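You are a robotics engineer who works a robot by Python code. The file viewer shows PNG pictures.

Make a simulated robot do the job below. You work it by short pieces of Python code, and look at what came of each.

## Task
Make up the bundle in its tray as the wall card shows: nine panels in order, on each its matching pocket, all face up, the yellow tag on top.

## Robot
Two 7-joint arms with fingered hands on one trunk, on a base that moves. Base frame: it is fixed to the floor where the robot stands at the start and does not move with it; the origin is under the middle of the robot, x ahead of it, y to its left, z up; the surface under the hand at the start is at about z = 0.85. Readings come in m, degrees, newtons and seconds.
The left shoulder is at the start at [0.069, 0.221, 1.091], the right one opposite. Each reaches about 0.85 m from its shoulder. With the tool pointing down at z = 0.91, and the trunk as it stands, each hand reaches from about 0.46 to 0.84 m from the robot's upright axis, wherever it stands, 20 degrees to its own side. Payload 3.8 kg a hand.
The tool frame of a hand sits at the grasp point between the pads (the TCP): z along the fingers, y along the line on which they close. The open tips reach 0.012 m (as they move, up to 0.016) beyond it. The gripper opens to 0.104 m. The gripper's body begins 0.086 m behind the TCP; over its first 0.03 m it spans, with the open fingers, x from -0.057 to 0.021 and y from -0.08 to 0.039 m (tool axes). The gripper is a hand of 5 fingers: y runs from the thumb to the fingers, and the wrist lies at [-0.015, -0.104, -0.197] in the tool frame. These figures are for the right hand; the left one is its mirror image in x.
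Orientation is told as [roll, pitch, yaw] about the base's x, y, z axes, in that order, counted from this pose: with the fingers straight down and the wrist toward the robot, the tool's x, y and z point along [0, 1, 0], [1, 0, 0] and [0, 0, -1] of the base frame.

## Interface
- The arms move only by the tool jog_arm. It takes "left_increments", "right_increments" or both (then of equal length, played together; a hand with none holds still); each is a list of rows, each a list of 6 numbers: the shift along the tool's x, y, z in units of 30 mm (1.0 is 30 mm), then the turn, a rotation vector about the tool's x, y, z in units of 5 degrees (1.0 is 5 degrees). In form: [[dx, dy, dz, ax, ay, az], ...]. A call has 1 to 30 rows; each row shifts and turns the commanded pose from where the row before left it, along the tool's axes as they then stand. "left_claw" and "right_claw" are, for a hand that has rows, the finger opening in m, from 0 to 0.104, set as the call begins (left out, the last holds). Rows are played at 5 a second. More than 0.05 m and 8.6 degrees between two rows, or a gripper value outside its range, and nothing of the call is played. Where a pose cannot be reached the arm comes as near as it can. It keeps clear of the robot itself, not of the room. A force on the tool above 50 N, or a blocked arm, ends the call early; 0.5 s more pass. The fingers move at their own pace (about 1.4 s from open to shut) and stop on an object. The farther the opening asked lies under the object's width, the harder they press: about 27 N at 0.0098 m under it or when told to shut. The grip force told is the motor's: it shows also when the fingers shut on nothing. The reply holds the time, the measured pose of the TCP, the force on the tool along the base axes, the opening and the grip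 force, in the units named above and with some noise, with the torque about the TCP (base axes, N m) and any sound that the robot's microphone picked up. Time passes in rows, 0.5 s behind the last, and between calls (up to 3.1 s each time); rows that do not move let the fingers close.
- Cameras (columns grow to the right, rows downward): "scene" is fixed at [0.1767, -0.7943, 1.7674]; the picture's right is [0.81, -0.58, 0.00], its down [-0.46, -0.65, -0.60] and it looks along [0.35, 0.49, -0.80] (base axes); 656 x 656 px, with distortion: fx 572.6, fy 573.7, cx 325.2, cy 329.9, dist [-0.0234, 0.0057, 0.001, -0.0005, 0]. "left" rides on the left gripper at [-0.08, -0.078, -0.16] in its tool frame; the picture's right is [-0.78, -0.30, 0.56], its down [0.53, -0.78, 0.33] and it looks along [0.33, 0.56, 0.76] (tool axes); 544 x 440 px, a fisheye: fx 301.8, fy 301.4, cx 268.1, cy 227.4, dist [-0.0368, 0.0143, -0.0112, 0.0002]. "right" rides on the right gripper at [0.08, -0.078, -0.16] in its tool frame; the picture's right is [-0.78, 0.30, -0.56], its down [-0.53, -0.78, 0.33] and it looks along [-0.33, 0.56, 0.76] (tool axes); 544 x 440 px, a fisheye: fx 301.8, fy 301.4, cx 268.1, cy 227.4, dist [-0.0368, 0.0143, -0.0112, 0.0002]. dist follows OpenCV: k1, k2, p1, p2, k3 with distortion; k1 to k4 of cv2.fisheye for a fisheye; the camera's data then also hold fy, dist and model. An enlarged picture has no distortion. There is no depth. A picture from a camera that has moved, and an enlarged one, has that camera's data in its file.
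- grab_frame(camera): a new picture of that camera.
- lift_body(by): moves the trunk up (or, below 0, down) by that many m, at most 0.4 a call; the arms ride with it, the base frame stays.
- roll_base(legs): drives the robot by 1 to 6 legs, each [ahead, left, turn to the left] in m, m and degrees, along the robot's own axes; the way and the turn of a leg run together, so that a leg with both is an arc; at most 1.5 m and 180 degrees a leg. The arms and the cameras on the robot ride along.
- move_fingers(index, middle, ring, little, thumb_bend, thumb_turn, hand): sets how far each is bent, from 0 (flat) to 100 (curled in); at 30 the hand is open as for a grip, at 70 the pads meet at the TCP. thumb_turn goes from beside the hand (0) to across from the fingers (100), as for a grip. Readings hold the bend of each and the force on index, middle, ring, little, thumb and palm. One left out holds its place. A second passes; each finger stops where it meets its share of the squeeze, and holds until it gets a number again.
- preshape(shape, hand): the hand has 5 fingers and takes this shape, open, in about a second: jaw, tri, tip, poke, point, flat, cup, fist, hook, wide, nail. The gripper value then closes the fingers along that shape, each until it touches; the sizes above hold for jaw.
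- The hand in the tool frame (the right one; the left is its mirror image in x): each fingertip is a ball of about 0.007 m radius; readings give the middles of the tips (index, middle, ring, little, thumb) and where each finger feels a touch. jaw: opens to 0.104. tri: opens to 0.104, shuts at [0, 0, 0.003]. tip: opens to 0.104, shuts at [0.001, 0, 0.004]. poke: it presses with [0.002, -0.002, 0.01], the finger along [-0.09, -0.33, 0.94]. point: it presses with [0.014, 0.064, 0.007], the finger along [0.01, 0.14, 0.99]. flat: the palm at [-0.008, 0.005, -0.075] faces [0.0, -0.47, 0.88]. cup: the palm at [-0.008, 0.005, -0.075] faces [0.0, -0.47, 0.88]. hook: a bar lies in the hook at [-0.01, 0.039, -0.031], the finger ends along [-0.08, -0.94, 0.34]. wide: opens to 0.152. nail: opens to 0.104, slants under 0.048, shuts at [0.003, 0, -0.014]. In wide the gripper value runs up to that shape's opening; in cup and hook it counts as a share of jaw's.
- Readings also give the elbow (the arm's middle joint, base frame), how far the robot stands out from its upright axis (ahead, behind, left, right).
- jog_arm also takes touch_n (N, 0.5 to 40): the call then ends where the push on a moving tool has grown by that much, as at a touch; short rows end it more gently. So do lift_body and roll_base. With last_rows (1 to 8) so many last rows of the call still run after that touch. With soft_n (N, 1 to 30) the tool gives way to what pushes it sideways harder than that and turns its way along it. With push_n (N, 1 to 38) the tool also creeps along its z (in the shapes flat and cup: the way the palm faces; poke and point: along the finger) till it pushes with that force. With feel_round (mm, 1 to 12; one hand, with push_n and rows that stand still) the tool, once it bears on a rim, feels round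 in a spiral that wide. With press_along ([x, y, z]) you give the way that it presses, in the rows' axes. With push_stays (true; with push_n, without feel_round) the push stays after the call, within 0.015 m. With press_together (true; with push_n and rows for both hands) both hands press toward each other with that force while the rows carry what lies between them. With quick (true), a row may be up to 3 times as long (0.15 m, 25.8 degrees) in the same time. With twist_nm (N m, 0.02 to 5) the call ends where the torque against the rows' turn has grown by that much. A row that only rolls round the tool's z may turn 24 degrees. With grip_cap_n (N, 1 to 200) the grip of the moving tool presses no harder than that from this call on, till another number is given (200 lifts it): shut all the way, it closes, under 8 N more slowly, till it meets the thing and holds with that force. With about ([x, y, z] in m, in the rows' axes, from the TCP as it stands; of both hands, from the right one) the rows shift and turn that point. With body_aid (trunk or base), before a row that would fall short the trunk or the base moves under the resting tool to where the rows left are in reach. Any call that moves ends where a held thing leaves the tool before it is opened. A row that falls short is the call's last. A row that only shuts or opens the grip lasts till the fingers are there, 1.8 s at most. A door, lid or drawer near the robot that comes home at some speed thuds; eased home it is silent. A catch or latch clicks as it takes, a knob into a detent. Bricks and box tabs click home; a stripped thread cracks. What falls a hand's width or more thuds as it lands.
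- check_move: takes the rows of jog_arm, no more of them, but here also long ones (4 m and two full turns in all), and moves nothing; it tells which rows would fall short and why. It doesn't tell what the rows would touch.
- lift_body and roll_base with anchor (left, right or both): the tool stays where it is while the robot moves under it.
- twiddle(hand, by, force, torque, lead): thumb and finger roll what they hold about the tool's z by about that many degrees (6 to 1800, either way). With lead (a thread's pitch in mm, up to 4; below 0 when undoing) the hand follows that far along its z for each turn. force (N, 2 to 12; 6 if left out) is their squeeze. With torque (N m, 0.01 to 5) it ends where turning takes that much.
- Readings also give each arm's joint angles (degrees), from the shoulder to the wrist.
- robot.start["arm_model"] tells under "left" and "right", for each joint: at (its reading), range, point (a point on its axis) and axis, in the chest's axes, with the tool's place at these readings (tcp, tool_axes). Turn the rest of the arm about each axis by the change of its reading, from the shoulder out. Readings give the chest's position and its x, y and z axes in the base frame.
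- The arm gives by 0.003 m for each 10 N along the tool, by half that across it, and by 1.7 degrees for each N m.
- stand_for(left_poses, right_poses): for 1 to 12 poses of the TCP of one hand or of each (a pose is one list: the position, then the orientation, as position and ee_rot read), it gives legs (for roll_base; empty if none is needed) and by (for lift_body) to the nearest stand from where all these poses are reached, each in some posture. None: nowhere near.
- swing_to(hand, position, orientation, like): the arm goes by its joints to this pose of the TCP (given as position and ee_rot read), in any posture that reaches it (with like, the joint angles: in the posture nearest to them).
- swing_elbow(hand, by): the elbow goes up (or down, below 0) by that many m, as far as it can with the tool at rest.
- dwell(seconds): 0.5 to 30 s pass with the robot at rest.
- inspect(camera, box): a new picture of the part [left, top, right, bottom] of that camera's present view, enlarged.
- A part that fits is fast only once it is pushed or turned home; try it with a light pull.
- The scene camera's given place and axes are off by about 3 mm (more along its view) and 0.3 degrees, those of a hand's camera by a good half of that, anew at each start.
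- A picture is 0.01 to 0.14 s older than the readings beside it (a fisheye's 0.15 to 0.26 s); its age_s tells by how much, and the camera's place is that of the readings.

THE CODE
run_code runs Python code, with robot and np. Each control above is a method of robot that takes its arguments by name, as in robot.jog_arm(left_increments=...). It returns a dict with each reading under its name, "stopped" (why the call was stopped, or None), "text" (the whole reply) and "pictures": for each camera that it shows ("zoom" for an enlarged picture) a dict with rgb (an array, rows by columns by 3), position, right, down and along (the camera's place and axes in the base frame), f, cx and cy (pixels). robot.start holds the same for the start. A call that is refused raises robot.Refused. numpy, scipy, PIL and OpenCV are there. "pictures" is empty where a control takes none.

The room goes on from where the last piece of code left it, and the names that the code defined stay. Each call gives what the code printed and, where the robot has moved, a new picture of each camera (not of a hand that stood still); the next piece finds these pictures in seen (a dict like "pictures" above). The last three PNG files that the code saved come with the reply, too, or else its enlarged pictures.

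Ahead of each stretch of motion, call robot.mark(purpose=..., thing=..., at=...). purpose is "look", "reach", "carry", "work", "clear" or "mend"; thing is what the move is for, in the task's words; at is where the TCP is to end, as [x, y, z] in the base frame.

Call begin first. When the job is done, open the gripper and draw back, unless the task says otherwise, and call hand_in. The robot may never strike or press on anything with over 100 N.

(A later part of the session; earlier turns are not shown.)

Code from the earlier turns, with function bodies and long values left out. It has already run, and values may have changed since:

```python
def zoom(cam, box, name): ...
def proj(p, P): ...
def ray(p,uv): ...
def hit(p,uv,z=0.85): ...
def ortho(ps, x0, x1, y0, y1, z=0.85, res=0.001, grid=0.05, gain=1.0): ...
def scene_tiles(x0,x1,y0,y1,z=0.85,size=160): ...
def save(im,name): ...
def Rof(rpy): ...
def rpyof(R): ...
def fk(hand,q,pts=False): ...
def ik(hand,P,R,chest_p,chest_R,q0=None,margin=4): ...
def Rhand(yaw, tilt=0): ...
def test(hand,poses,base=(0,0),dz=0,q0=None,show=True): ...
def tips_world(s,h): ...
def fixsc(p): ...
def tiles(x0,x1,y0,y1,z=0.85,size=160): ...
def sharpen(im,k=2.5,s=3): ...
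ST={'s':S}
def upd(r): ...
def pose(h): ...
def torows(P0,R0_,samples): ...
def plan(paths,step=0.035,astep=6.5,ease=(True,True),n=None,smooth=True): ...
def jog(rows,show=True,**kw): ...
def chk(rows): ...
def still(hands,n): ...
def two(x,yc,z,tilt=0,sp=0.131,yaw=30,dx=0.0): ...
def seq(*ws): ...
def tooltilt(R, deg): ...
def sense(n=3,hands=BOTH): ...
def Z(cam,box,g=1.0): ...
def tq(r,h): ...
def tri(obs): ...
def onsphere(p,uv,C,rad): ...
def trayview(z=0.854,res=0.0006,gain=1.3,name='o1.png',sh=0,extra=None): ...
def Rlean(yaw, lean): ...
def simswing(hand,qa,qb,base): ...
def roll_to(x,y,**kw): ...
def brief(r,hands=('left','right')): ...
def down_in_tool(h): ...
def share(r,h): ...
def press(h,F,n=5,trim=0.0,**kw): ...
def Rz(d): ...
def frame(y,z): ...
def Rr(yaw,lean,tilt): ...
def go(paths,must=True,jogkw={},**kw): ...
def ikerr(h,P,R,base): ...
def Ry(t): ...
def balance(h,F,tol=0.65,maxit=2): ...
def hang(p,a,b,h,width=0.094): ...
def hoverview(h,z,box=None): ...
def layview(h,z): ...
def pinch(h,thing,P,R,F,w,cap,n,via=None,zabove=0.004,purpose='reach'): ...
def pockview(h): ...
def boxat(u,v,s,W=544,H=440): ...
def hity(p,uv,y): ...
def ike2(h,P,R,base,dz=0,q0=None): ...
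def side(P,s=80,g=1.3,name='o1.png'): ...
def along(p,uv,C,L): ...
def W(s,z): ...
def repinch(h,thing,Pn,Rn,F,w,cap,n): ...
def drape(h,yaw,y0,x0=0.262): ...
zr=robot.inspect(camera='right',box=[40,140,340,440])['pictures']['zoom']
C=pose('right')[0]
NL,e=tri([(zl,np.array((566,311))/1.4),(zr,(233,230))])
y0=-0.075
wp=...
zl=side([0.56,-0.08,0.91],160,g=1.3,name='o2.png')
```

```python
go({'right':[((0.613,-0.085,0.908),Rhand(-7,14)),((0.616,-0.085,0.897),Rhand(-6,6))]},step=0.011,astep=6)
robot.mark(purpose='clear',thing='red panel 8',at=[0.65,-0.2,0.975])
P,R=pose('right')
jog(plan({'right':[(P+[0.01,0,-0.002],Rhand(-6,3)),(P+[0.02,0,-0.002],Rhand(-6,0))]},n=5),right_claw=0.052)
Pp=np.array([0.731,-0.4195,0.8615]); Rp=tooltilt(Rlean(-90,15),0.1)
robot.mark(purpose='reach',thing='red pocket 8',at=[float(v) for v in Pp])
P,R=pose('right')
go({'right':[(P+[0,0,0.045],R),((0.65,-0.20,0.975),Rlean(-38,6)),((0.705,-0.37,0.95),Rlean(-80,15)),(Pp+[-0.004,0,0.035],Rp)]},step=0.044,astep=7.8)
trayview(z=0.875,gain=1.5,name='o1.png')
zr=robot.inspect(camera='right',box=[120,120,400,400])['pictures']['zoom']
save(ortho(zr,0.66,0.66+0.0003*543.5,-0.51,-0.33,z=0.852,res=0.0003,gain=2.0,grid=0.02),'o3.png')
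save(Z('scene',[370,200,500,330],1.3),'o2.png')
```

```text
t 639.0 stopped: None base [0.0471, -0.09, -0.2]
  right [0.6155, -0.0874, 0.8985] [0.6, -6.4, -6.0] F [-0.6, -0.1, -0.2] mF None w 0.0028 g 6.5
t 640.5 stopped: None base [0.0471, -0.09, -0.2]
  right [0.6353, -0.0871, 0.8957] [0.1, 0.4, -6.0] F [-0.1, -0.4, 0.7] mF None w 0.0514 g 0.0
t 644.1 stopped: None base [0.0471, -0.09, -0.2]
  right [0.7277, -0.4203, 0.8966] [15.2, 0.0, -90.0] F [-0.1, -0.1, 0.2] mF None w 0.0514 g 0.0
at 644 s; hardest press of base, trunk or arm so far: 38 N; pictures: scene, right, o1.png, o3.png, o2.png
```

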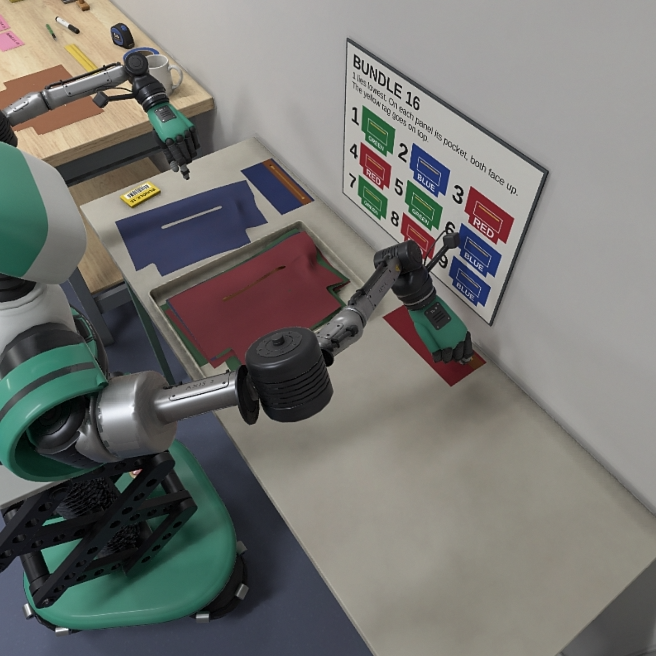

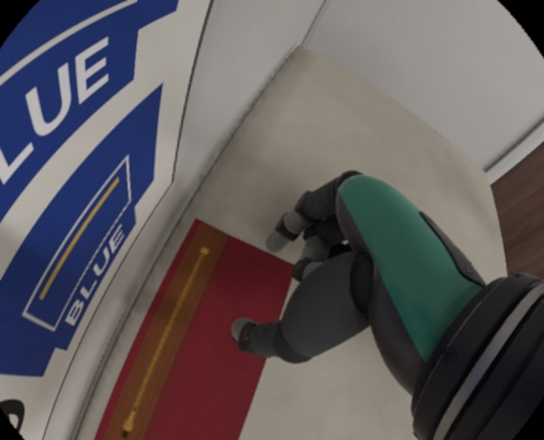

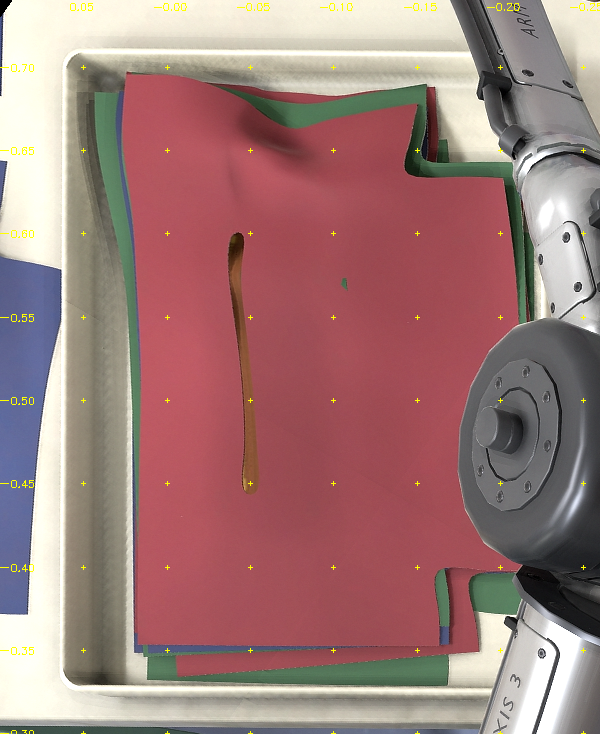

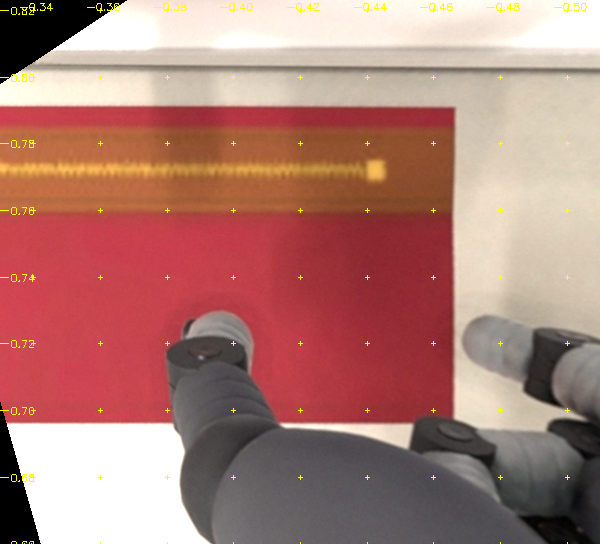

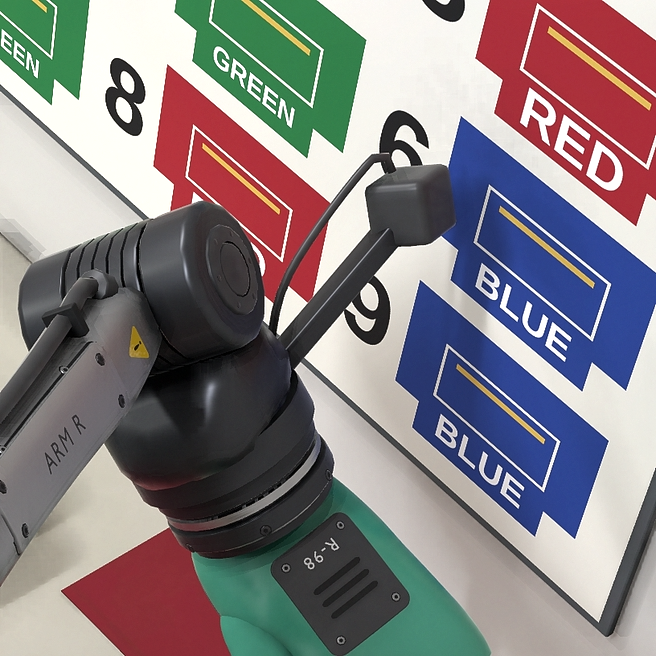

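```python
Pp=np.array([0.733,-0.421,0.8615])
go({'right':[(Pp+[0,0,0.018],Rp),(Pp+[0,0,0.003],Rp)]},step=0.014,jogkw={'grip_cap_n':6})
balance('right',4.3,maxit=1)
robot.mark(purpose='work',thing='red pocket 8',at=[float(v) for v in Pp])
press('right',4.3,n=11,right_claw=0.0,grip_cap_n=6)
save(sharpen(Z('right',[150,170,370,390],2.2),1),'o1.png')
```

```text
t 645.6 stopped: None base [0.0471, -0.09, -0.2]
  right [0.7326, -0.4196, 0.8646] [14.8, 0.2, -90.1] F [0.2, 0.5, -0.2] mF None w 0.0514 g 0.1
t 647.2 stopped: None base [0.0472, -0.09, -0.2]
  right [0.7325, -0.4191, 0.8619] [15.0, -0.2, -89.9] F [1.7, 0.2, 4.8] mF [0.26, 0.05, 2.85] w 0.0522 g 0.1
   {'right_touch': [None, None, None, None, [-0.0049, -0.0369, 0.0112]]}
     right Fz 4.8 tau 0.060 index-thumb 1.9 N  tilt -0.20  tips [-0.0001, 0.0328, 0.0045] [0.0002, -0.0346, 0.0037]
t 650.2 stopped: None base [0.0471, -0.09, -0.2]
  right [0.7333, -0.4193, 0.8638] [15.0, 0.3, -90.0] F [-0.5, -0.4, 4.8] mF [-0.03, 0.14, 4.79] w 0.0 g 5.4
     right Fz 4.8 tau -0.070 index-thumb -6.8 N  tilt 0.30  tips [0.0016, 0.0037, 0.0045] [0.0013, -0.0114, 0.0035]
at 650 s; hardest press of base, trunk or arm so far: 38 N; pictures: scene, right, o1.png
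```

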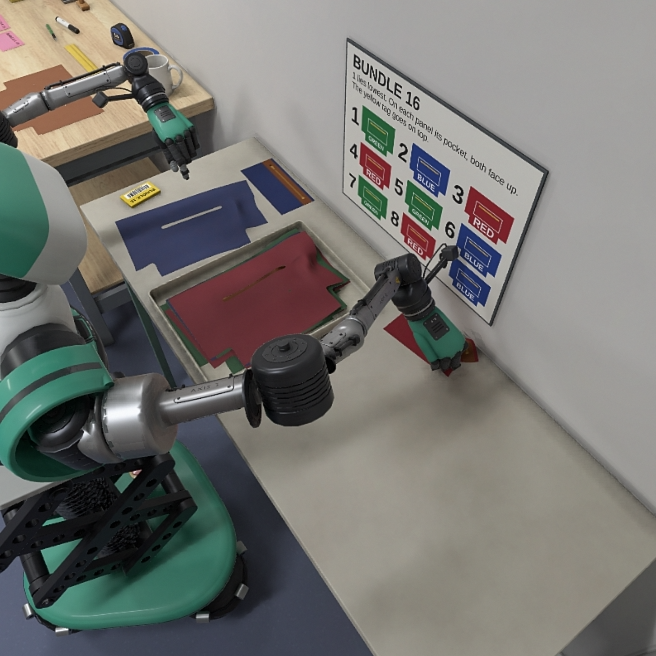

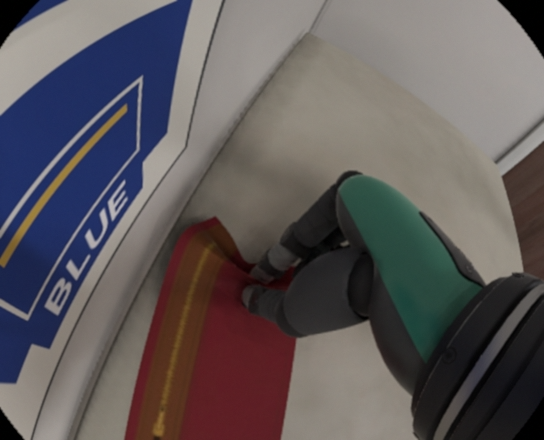

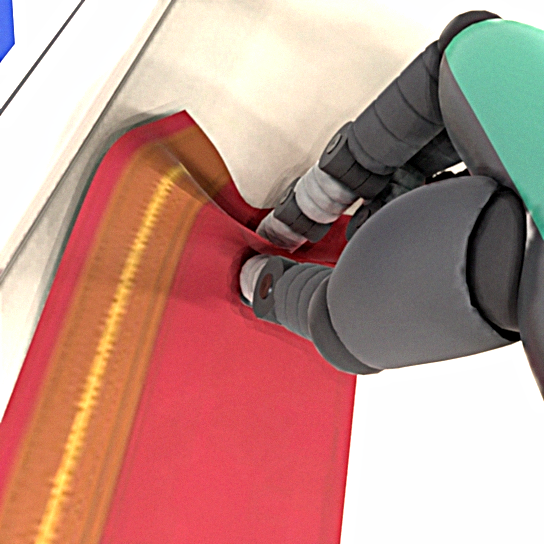

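```python
robot.mark(purpose='carry',thing='red pocket 8',at=[0.55,-0.075,0.92])
P,R=pose('right')
Rq=Rz(76)@Rlean(-90,10)
wp=[(P+[-0.008,0.015,0.06],R),(P+[-0.03,0.055,0.145],R),((0.63,-0.29,1.07),Rz(22)@Rlean(-90,14)),((0.52,-0.16,1.07),Rz(56)@Rlean(-90,11)),((0.44,-0.08,1.04),Ry(3)@Rq)]
go({'right':wp},step=0.036,astep=7)
zr,zs=pockview('right')
zl=side([0.46,-0.08,0.93],150,g=1.4,name='o2.png')
print(ST['s']['right_gripper_width'],ST['s']['right_grasp_force'],ST['s']['right_fingertips'][0],ST['s']['right_fingertips'][4])
```

```text
t 654.2 stopped: None base [0.0471, -0.09, -0.2]
  right [0.4388, -0.0783, 1.0365] [10.6, -3.0, -14.2] F [0.4, -0.6, 0.4] mF None w 0.0 g 6.3
0.0 6.3 [0.0016, 0.0037, 0.0045] [0.0009, -0.0102, 0.003]
at 655 s; hardest press of base, trunk or arm so far: 38 N; pictures: scene, right, o1.png, o2.png
```

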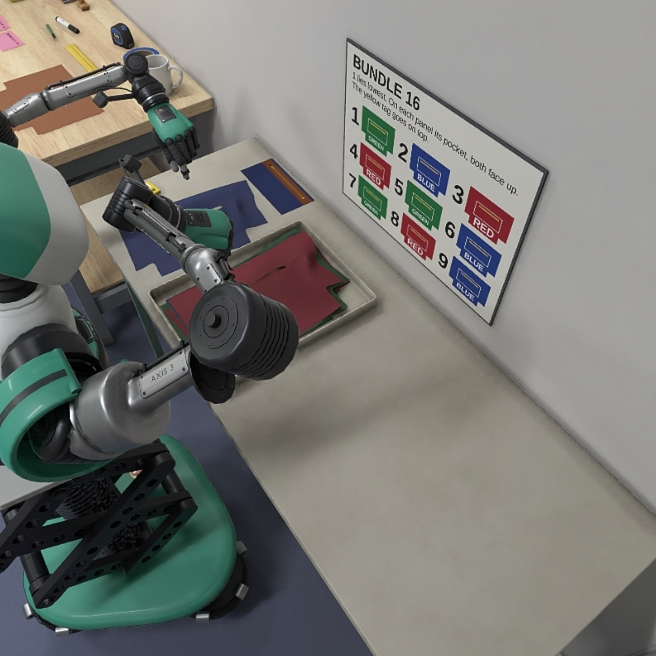

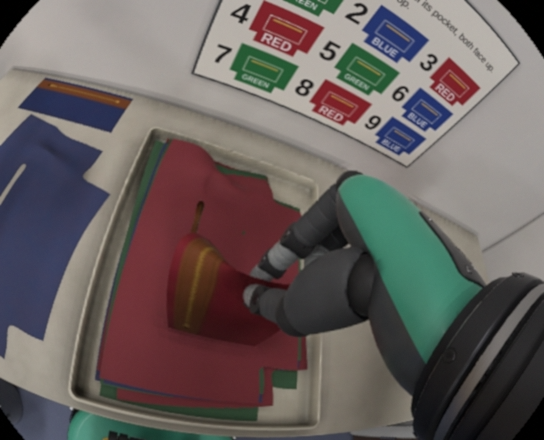

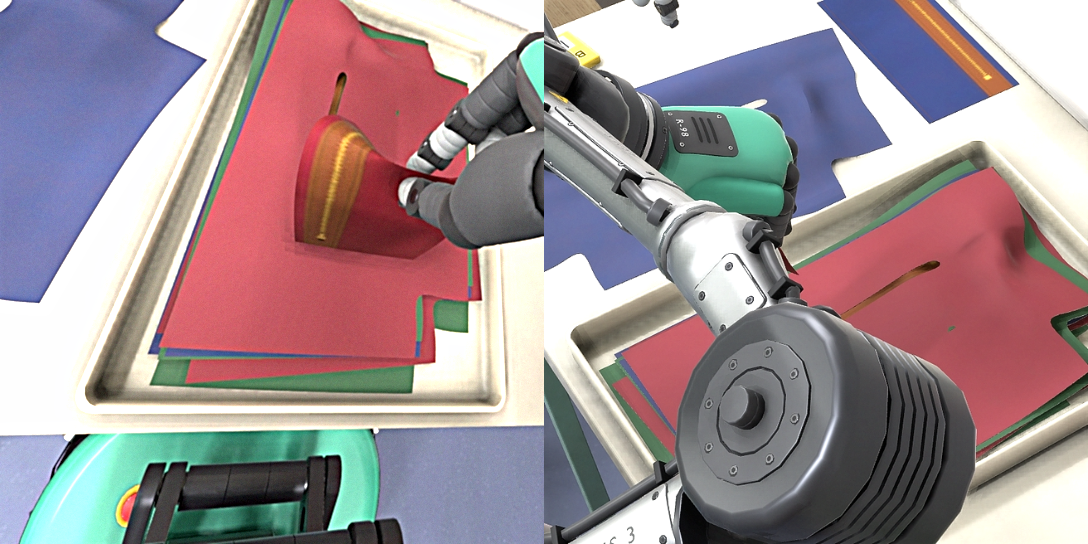

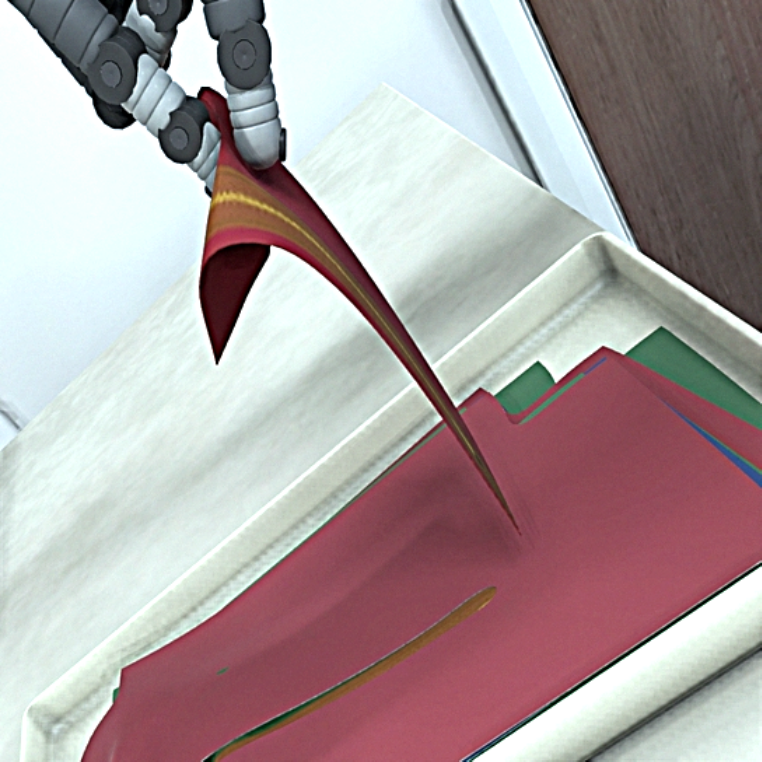

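```python
C=pose('right')[0]; k=656/544
BL,e=tri([(zr,(296,241)),(zl,np.array((521,537))/1.4)]); print('BL',np.round(BL,3),round(e,4),np.round(BL-C,3))
for X in along(zr,(416,259),BL,0.094): print('BR',np.round(X,3),np.round(X-C,3),'turned %.1f'%np.degrees(np.arctan2(X[0]-BL[0],BL[1]-X[1])))
hang(zr,(296,241),(416,259),'right')
print('slot far',np.round(tri([(zr,(343,73)),(zs,np.array((938-544,263))*k)])[0],3),'near',np.round(hity(zl,np.array((496,590))/1.4,-0.049),3))
print('flap L',np.round(hity(zl,np.array((217,364))/1.4,-0.03)-C,3))
```

```text
BL [ 0.428 -0.04   0.88 ] 0.0003 [-0.01   0.038 -0.156]
BR [ 0.421 -0.128  0.915] [-0.018 -0.05  -0.121] turned -4.8
BR [ 0.421 -0.128  0.915] [-0.018 -0.05  -0.121] turned -4.8
left [ 0.423 -0.037  0.907] right [ 0.422 -0.132  0.907] mid-rel [-0.016 -0.006 -0.13 ] len 0.131 turned -0.4
slot far [ 0.597 -0.047  0.88 ] near [ 0.447 -0.049  0.863]
flap L [ 0.039  0.048 -0.032]
at 655 s; hardest press of base, trunk or arm so far: 38 N; pictures: none, as the robot has not moved
```

```python
Rq=Rz(78)@Rlean(-90,18)
wp=[((0.424,-0.087,1.019),Ry(3)@Rq),((0.435,-0.087,1.004),Ry(3)@Rq),((0.467,-0.087,0.981),Ry(6)@Rq),((0.511,-0.087,0.954),Ry(12)@Rq),((0.548,-0.087,0.926),Ry(18)@Rq)]
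go({'right':wp},step=0.018,astep=5)
zl=side([0.53,-0.07,0.90],140,g=1.4,name='o2.png')
zr=robot.inspect(camera='right',box=[60,160,340,440])['pictures']['zoom']
save(np.hstack([np.clip(zr['rgb']*2.0,0,255).astype(np.uint8),ortho(zr,0.36,0.36+0.0005*543.5,-0.20,0.06,z=0.867,res=0.0005,gain=2.0,grid=0.02)[:544]]),'o1.png')
```

```text
t 661.2 stopped: None base [0.0471, -0.09, -0.2]
  right [0.5489, -0.0882, 0.9272] [22.1, -17.5, -12.5] F [0.4, -0.7, -0.3] mF None w 0.0 g 6.2
at 661 s; hardest press of base, trunk or arm so far: 38 N; pictures: scene, right, o2.png, o1.png
```

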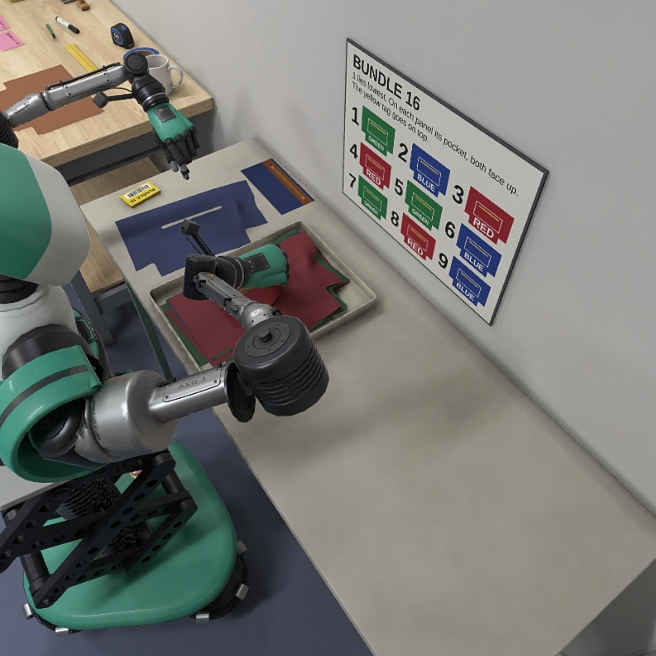

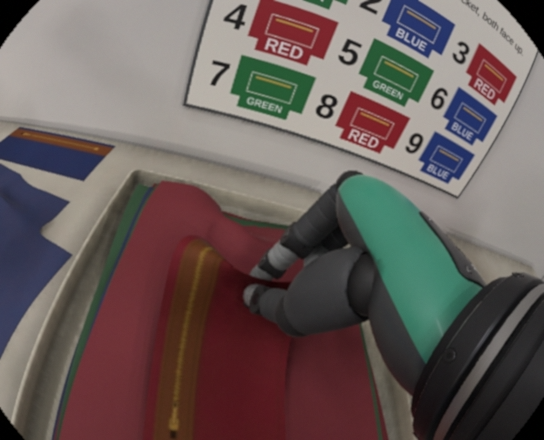

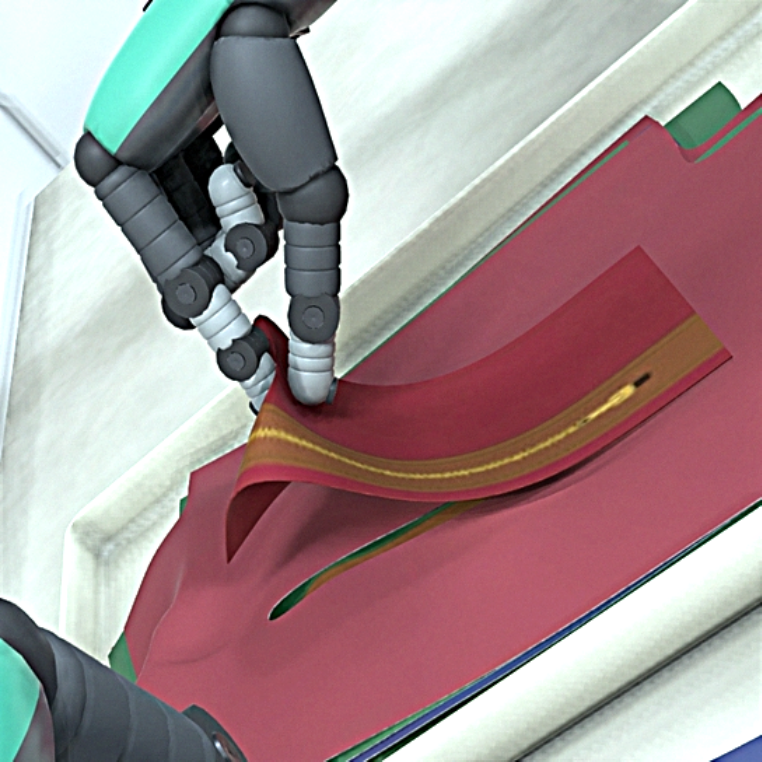

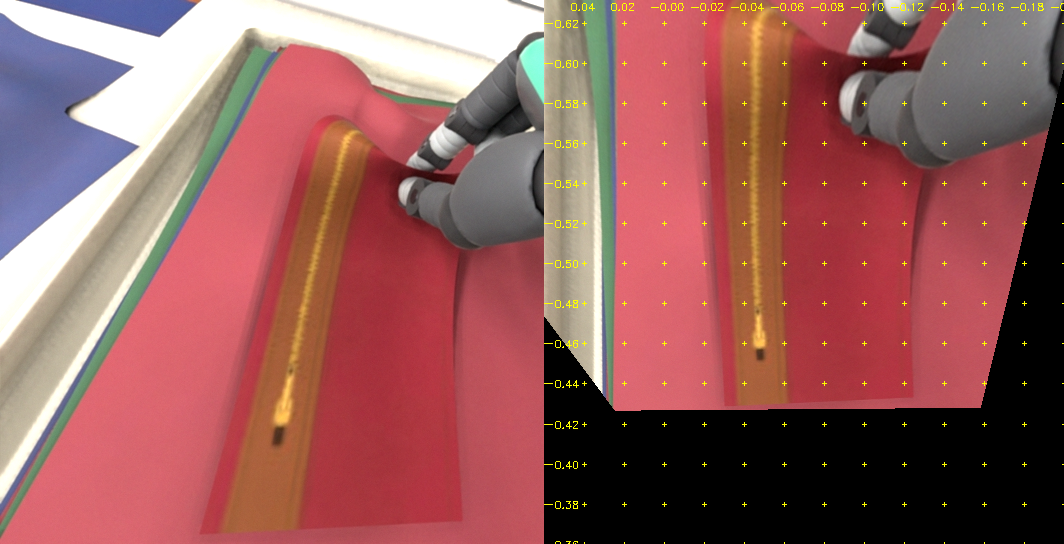

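```python
Rq2=Rz(82)@Rlean(-90,14)
go({'right':[((0.553,-0.086,0.906),Ry(19)@Rq),((0.552,-0.086,0.893),Ry(11)@Rq),((0.553,-0.086,0.885),Ry(3)@Rq2)]},step=0.011,astep=6)
robot.mark(purpose='clear',thing='red pocket 8',at=[0.55,-0.42,0.99])
P,R=pose('right')
rows=plan({'right':[(P+[0.012,0,-0.001],R),(P+[0.024,0,-0.001],R)]},n=5,ease=(False,True))
jog(rows,right_claw=0.06)
zl=side([0.55,-0.07,0.90],140,g=1.4,name='o2.png')
P,R=pose('right')
go({'right':[(P+[0,0,0.045],R),((0.57,-0.2,0.98),Rz(84)@Rlean(-90,10)),((0.55,-0.42,0.99),Rhand(0))]},step=0.042)
zl=side([0.55,-0.07,0.90],170,g=1.4,name='o3.png')
trayview(z=0.875,gain=1.5,name='o1.png');
```

```text
t 663.4 stopped: None base [0.0471, -0.09, -0.2]
  right [0.5546, -0.0847, 0.8838] [14.4, -3.2, -8.2] F [-0.7, 0.0, 1.8] mF None w 0.0 g 6.4
t 664.6 stopped: None base [0.0472, -0.09, -0.2]
  right [0.5766, -0.0853, 0.8835] [14.4, -3.2, -8.2] F [1.1, -0.1, -0.1] mF None w 0.0598 g 0.1
t 667.4 stopped: None base [0.0471, -0.09, -0.2]
  right [0.5504, -0.4201, 0.9893] [0.0, 0.4, 0.2] F [-0.2, 0.7, 0.8] mF None w 0.0601 g 0.0
at 667 s; hardest press of base, trunk or arm so far: 38 N; pictures: scene, right, o2.png, o3.png, o1.png
```

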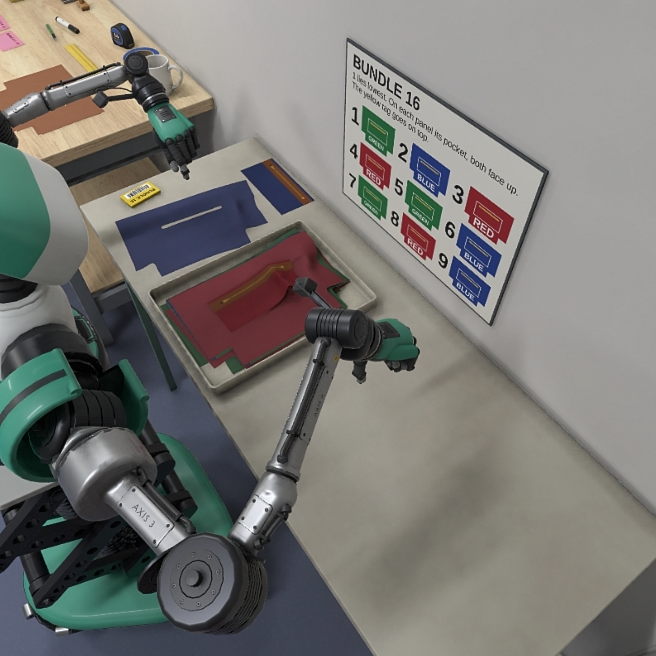

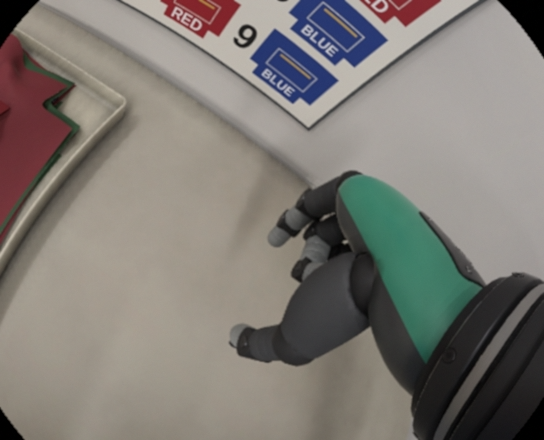

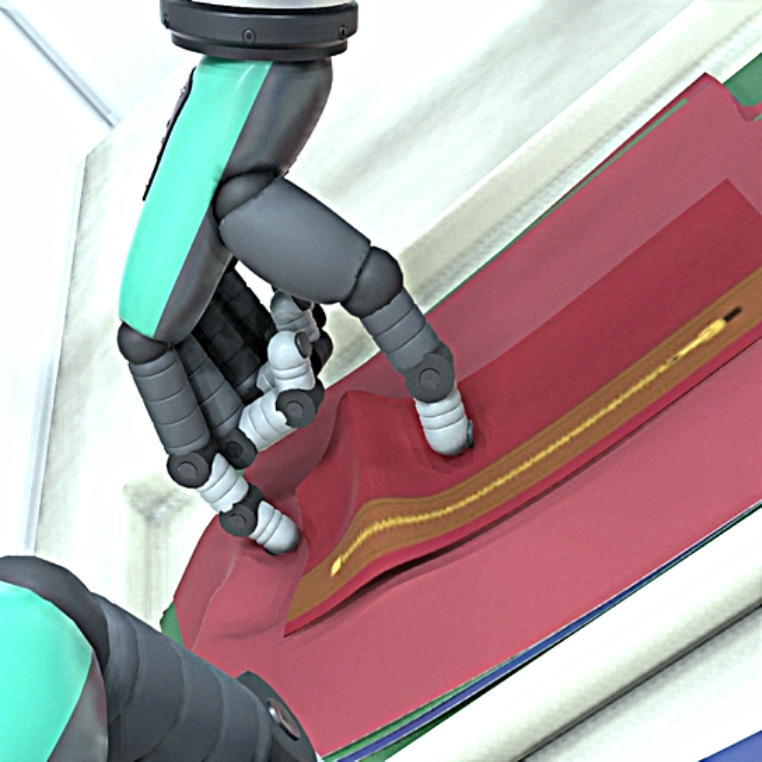

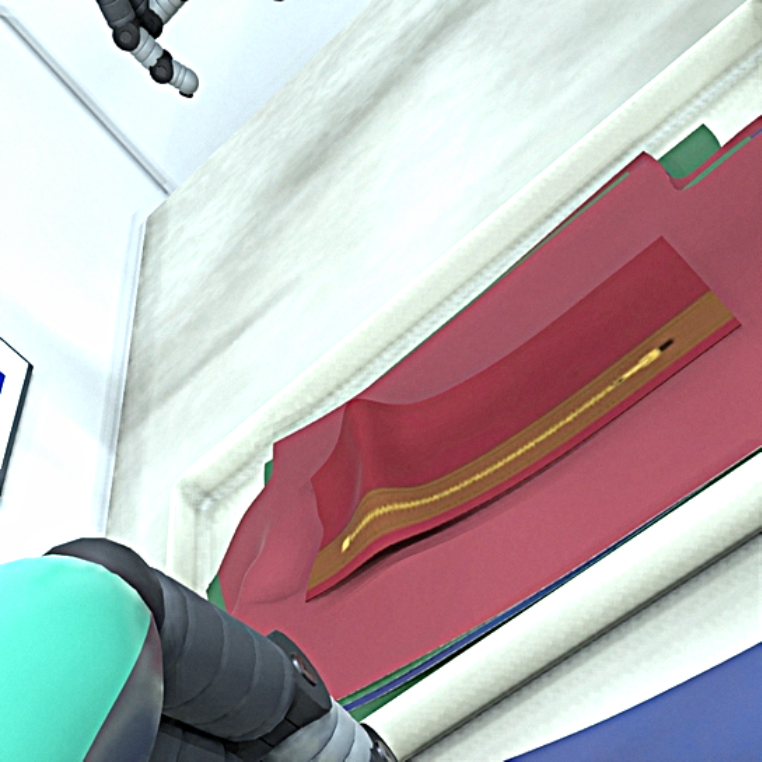

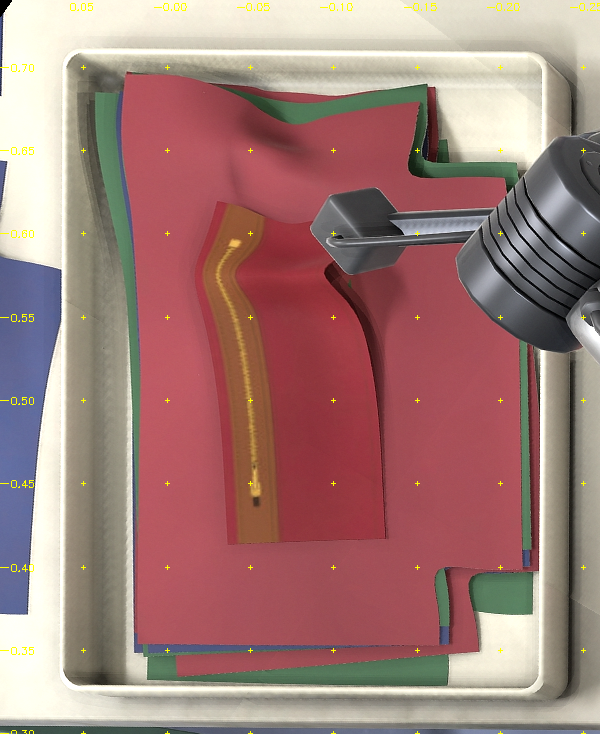

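```python
T=tiles(0.31,0.81,0.06,0.44,size=110)
save(sharpen(ortho(T,0.31,0.81,0.06,0.44,z=0.852,res=0.0006,gain=1.7,grid=0.02),1),'o2.png')
robot.mark(purpose='work',thing='ridge in red pocket 8',at=[0.564,-0.088,0.879])
Rf=Rlean(-91,3)
go({'left':[((0.55,0.06,0.965),Rf),((0.564,-0.082,0.935),Rf),((0.564,-0.088,0.903),Rf),((0.565,-0.088,0.879),Rf)]},step=0.034)
save(Z('scene',[190,220,340,370],1.8),'o1.png')
```

```text
t 670.6 stopped: None base [0.0471, -0.09, -0.2]
  left [0.5638, -0.087, 0.8773] [3.0, 0.1, -91.2] F [0.1, -1.3, 1.3] mF None w 0.0413 g 0.0
at 671 s; hardest press of base, trunk or arm so far: 38 N; pictures: scene, left, o2.png, o1.png
```

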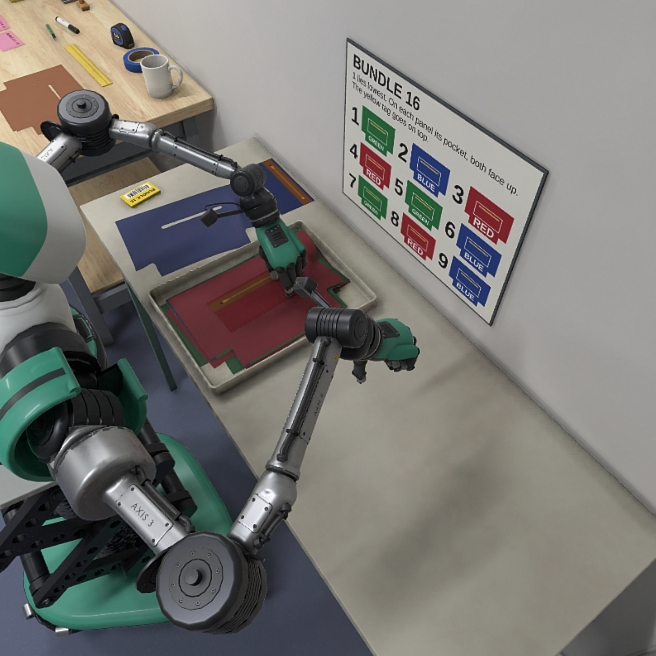

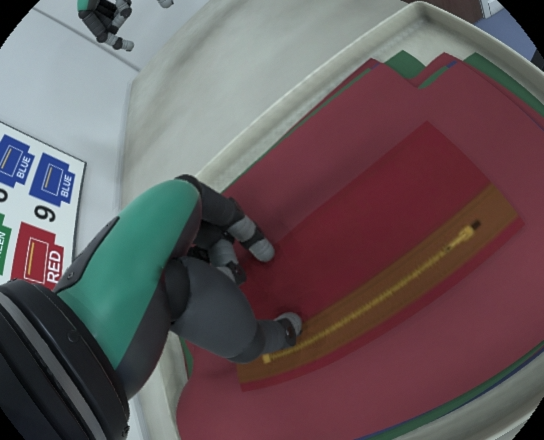

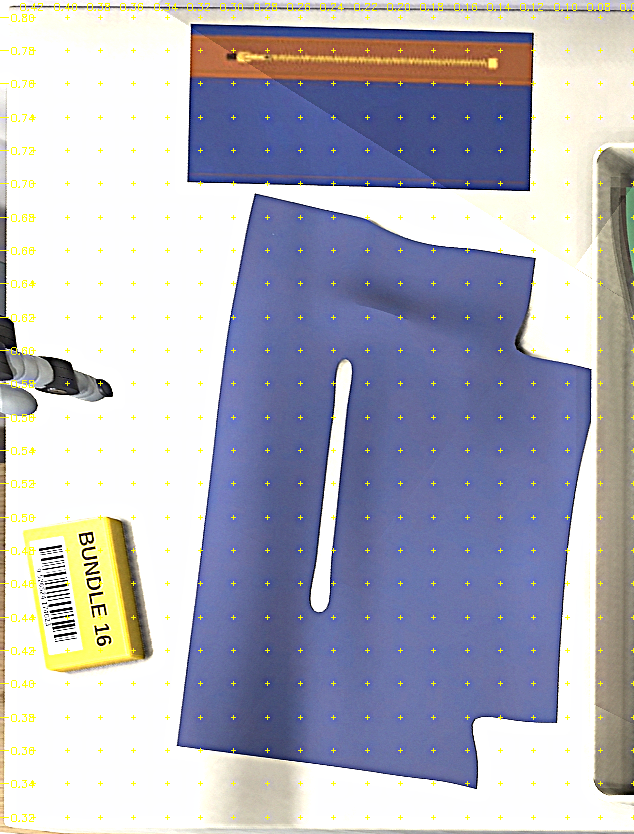

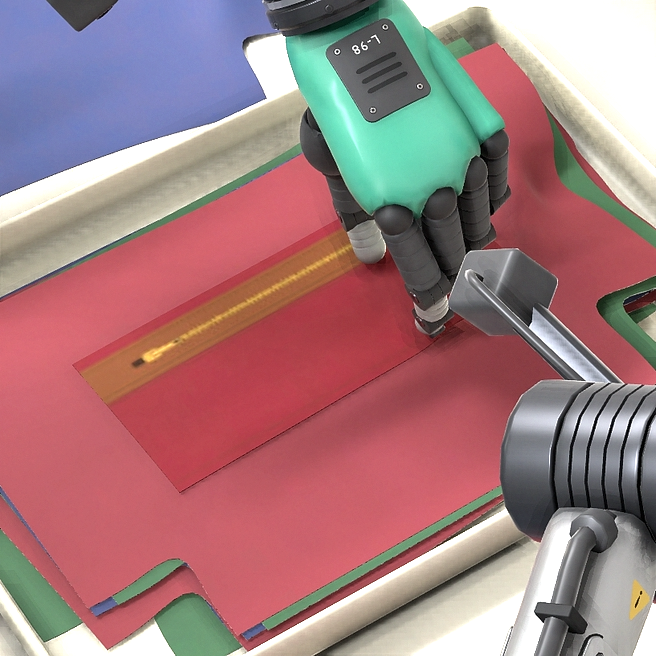

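```python
Rb=tooltilt(Rhand(-9),-0.2)
pinch('left','blue panel 9',(0.621,0.186,0.8615),Rb,3.5,0.0413,6,10,via=[((0.565,-0.082,0.925),Rf),((0.585,0.05,0.96),Rhand(-50)),((0.615,0.178,0.93),Rhand(-13))])
save(sharpen(Z('left',[170,150,400,380],1.6),1),'o1.png')
save(Z('scene',[150,130,320,300],1.7),'o2.png')
```

```text
t 674.5 stopped: None base [0.0471, -0.09, -0.2]
  left [0.6197, 0.1879, 0.866] [-0.2, -0.1, -8.7] F [0.5, -0.2, 0.5] mF None w 0.0413 g 0.1
t 675.9 stopped: None base [0.0471, -0.09, -0.2]
  left [0.6206, 0.1872, 0.8626] [0.0, -0.1, -8.8] F [-0.4, -0.1, 3.8] mF [0.23, 0.35, 1.4] w 0.0411 g 0.1
     left Fz 3.8 tau 0.021 index-thumb 0.8 N  tilt -0.10  tips [0.0002, 0.0271, 0.0036] [-0.0007, -0.0276, 0.0029]
t 678.5 stopped: None base [0.0471, -0.09, -0.2]
  left [0.6214, 0.1884, 0.8627] [0.0, 0.0, -8.8] F [0.7, 0.6, 3.0] mF [0.28, -0.07, 3.94] w 0.0 g 6.3
   {'left_touch': [None, None, None, None, [-0.0028, -0.0155, 0.0131]]}
     left Fz 3.0 tau -0.034 index-thumb -3.3 N  tilt -0.00  tips [-0.002, 0.0034, 0.0044] [-0.0004, -0.0107, 0.0043]
at 678 s; hardest press of base, trunk or arm so far: 38 N; pictures: scene, left, o1.png, o2.png
```

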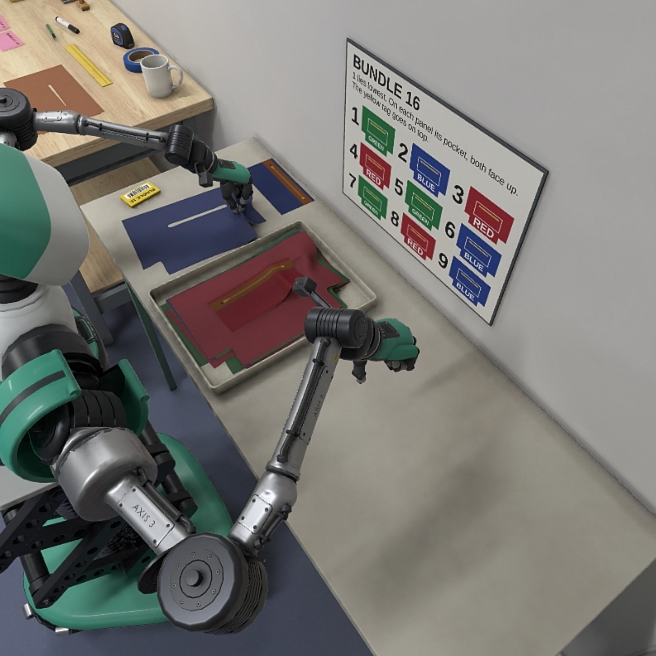

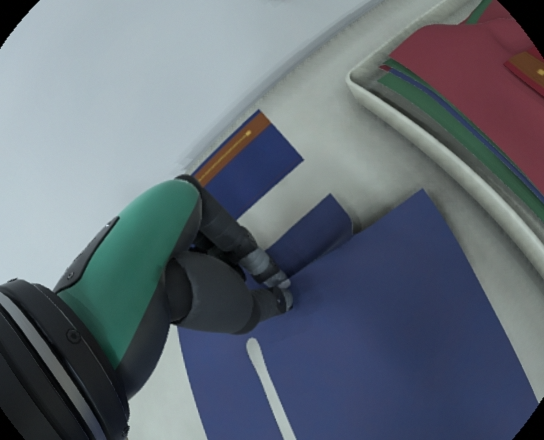

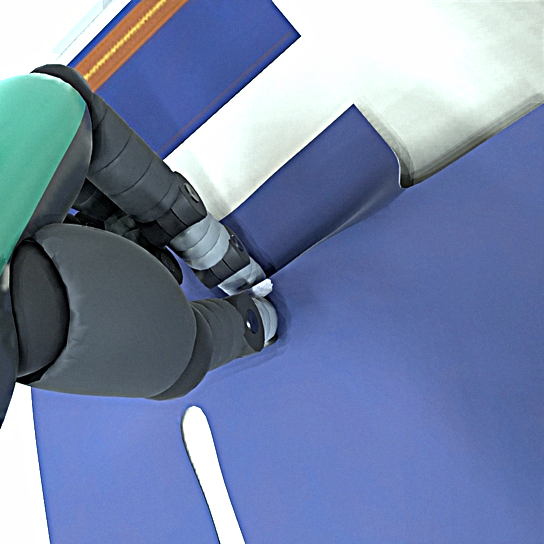

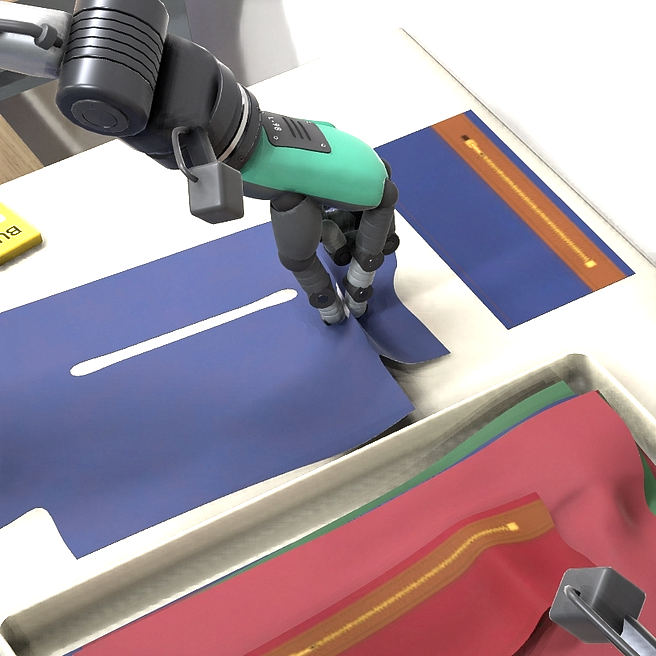

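```python
robot.mark(purpose='carry',thing='blue panel 9',at=[0.615,-0.08,0.92])
P,R=pose('left')
wp=[(P+[-0.01,0.002,0.065],Rhand(-9)),(P+[-0.06,0.009,0.165],Rhand(-9)),(P+[-0.135,0.018,0.265],Rhand(-8)),((0.45,0.195,1.195),Rhand(-5)),((0.40,0.06,1.205),Rhand(3,-5)),((0.35,-0.08,1.19),Rhand(10,-12))]
go({'left':wp},step=0.033)
zr=robot.inspect(camera='left',box=[204,140,504,440])['pictures']['zoom']; save(sharpen(np.clip(zr['rgb']*1.5,0,255).astype(np.uint8),1),'o1.png')
zs=fixsc(robot.inspect(camera='scene',box=[70,140,310,380])['pictures']['zoom']); save(np.clip(zs['rgb']*1.7,0,255).astype(np.uint8),'o3.png')
print(ST['s']['left_fingertips'][0],ST['s']['left_fingertips'][4])
```

```text
t 683.6 stopped: None base [0.0471, -0.09, -0.2]
  left [0.3471, -0.0798, 1.188] [2.2, 11.6, 10.3] F [0.0, 0.1, -0.3] mF None w 0.0 g 6.1
[-0.0028, 0.0021, 0.0038] [0.0015, -0.0096, 0.0055]
at 684 s; hardest press of base, trunk or arm so far: 38 N; pictures: scene, left, o1.png, o3.png
```

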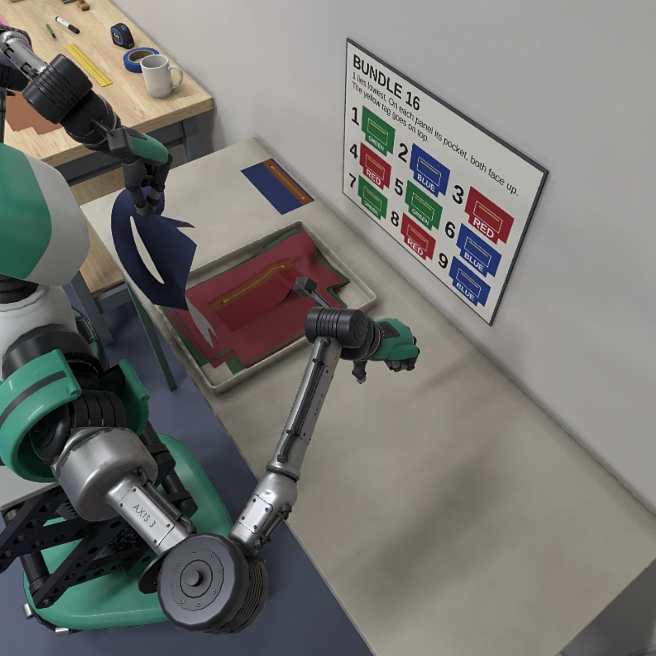

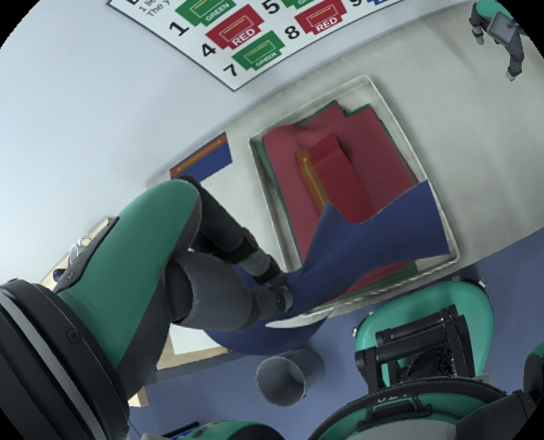

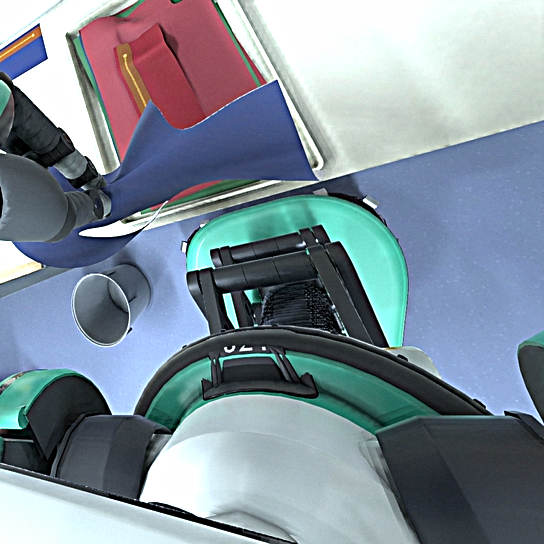

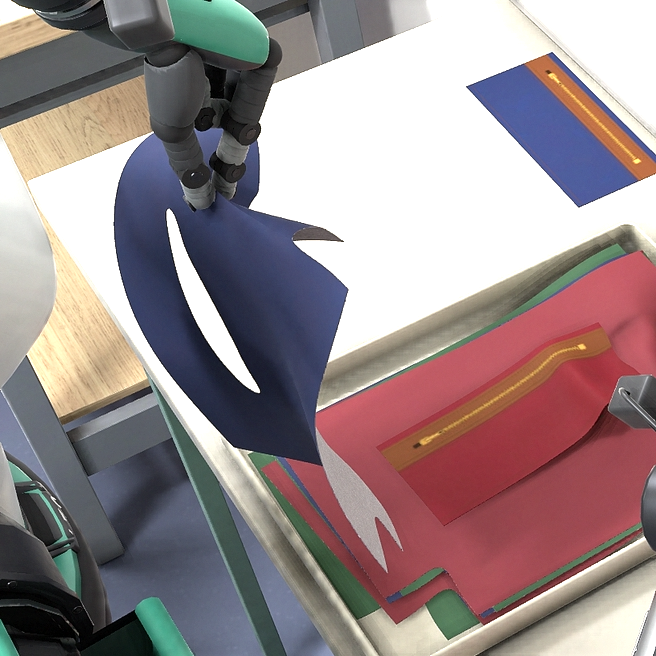

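```python
C=pose('left')[0]
for nm,a,b in [('NL',(168,201),(234,446)),('shoulder near',(319,180),(403,550)),('shoulder near alt',(319,180),(387,573)),('shoulder far',(277,80),(348,290)),('tab',(150,101),(343,241))]:
    X,e=tri([(zr,a),(zs,b)]); print(nm,np.round(X-C,3),round(e,4))
for z in (0.90,0.92,0.94): print(z,[np.round(hit(zs,uv,z)-C,3) for uv in [(234,446),(322,465),(387,573),(403,550)]])
for x0,tl,yaw in [(0.305,-24,10),(0.30,-28,10),(0.29,-30,10),(0.305,-24,20)]:
    print(x0,tl,yaw,chk(plan({'left':[((x0,-0.08,1.18),Rhand(yaw,tl)),((x0,-0.08,1.115),Rhand(yaw,tl)),((0.35,-0.08,1.095),Rhand(yaw,-16)),((0.415,-0.08,1.09),Rhand(yaw,-8))]},step=0.025))[:140])
```

```text
NL [-0.021  0.032 -0.236] 0.0113
shoulder near [-0.012 -0.133 -0.198] 0.0233
shoulder near alt [-0.019 -0.132 -0.215] 0.0167
shoulder far [ 0.023 -0.113 -0.005] 0.0026
tab [ 0.052 -0.042 -0.037] 0.0011
0.9 [array([-0.023,  0.082, -0.288]), array([ 0.021,  0.029, -0.288]), array([ 0.013, -0.084, -0.288]), array([ 0.031, -0.073, -0.288])]
0.92 [array([-0.027,  0.064, -0.268]), array([ 0.016,  0.012, -0.268]), array([ 0.008, -0.098, -0.268]), array([ 0.027, -0.088, -0.268])]
0.94 [array([-0.03 ,  0.045, -0.248]), array([ 0.012, -0.006, -0.248]), array([ 0.004, -0.113, -0.248]), array([ 0.022, -0.102, -0.248])]
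0.305 -24 10 every row is in reach
left fingertips at the last pose, as now bent (base frame): [[0.418, -0.084, 1.086], [0.42, -0.073, 1.149], [0.417, -0
0.3 -28 10 every row is in reach
left fingertips at the last pose, as now bent (base frame): [[0.418, -0.084, 1.086], [0.42, -0.073, 1.149], [0.417, -0
0.29 -30 10 every row is in reach
left fingertips at the last pose, as now bent (base frame): [[0.418, -0.084, 1.086], [0.42, -0.073, 1.149], [0.417, -0
0.305 -24 20 every row is in reach
left fingertips at the last pose, as now bent (base frame): [[0.418, -0.083, 1.086], [0.418, -0.074, 1.149], [0.413, -
at 685 s; hardest press of base, trunk or arm so far: 38 N; pictures: scene
```

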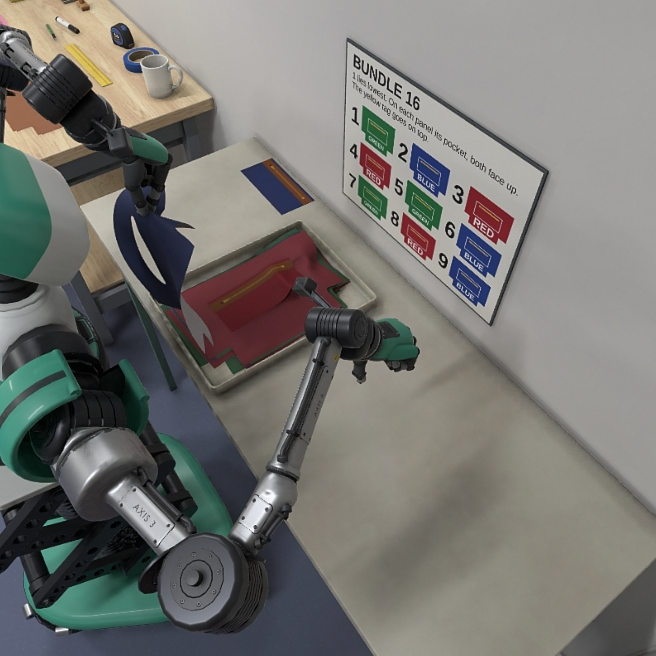

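```python
roll_to(-0.005,-0.09)
y0=-0.066
wp=[((0.256,y0,1.18),Rhand(10,-24)),((0.254,y0,1.105),Rhand(10,-24)),((0.32,y0,1.086),Rhand(10,-15)),((0.40,y0,1.088),Rhand(10,-8)),((0.448,y0,1.076),Rhand(10,-5)),((0.487,y0,1.051),Rhand(10,-3))]
go({'left':wp},step=0.026)
layview('left',0.868)
save(Z('scene',[130,170,350,390],1.6),'o2.png')
```

```text
t 687.0 stopped: None base [-0.0034, -0.0868, 0.0]
  left [0.2984, -0.0803, 1.187] [2.1, 11.7, 10.2] F [0.3, 0.4, -0.4] mF None w 0.0 g 5.8
  right [0.4993, -0.4195, 0.9885] [0.0, 0.4, 0.1] F [0.0, -0.2, -0.1] mF None w 0.0601 g 0.1
t 690.9 stopped: None base [-0.0033, -0.0868, 0.0]
  left [0.4839, -0.0666, 1.0529] [0.5, 3.0, 9.8] F [-0.5, -0.3, -0.7] mF None w 0.0 g 5.3
at 692 s; hardest press of base, trunk or arm so far: 38 N; pictures: scene, right, left, o1.png, o2.png
```

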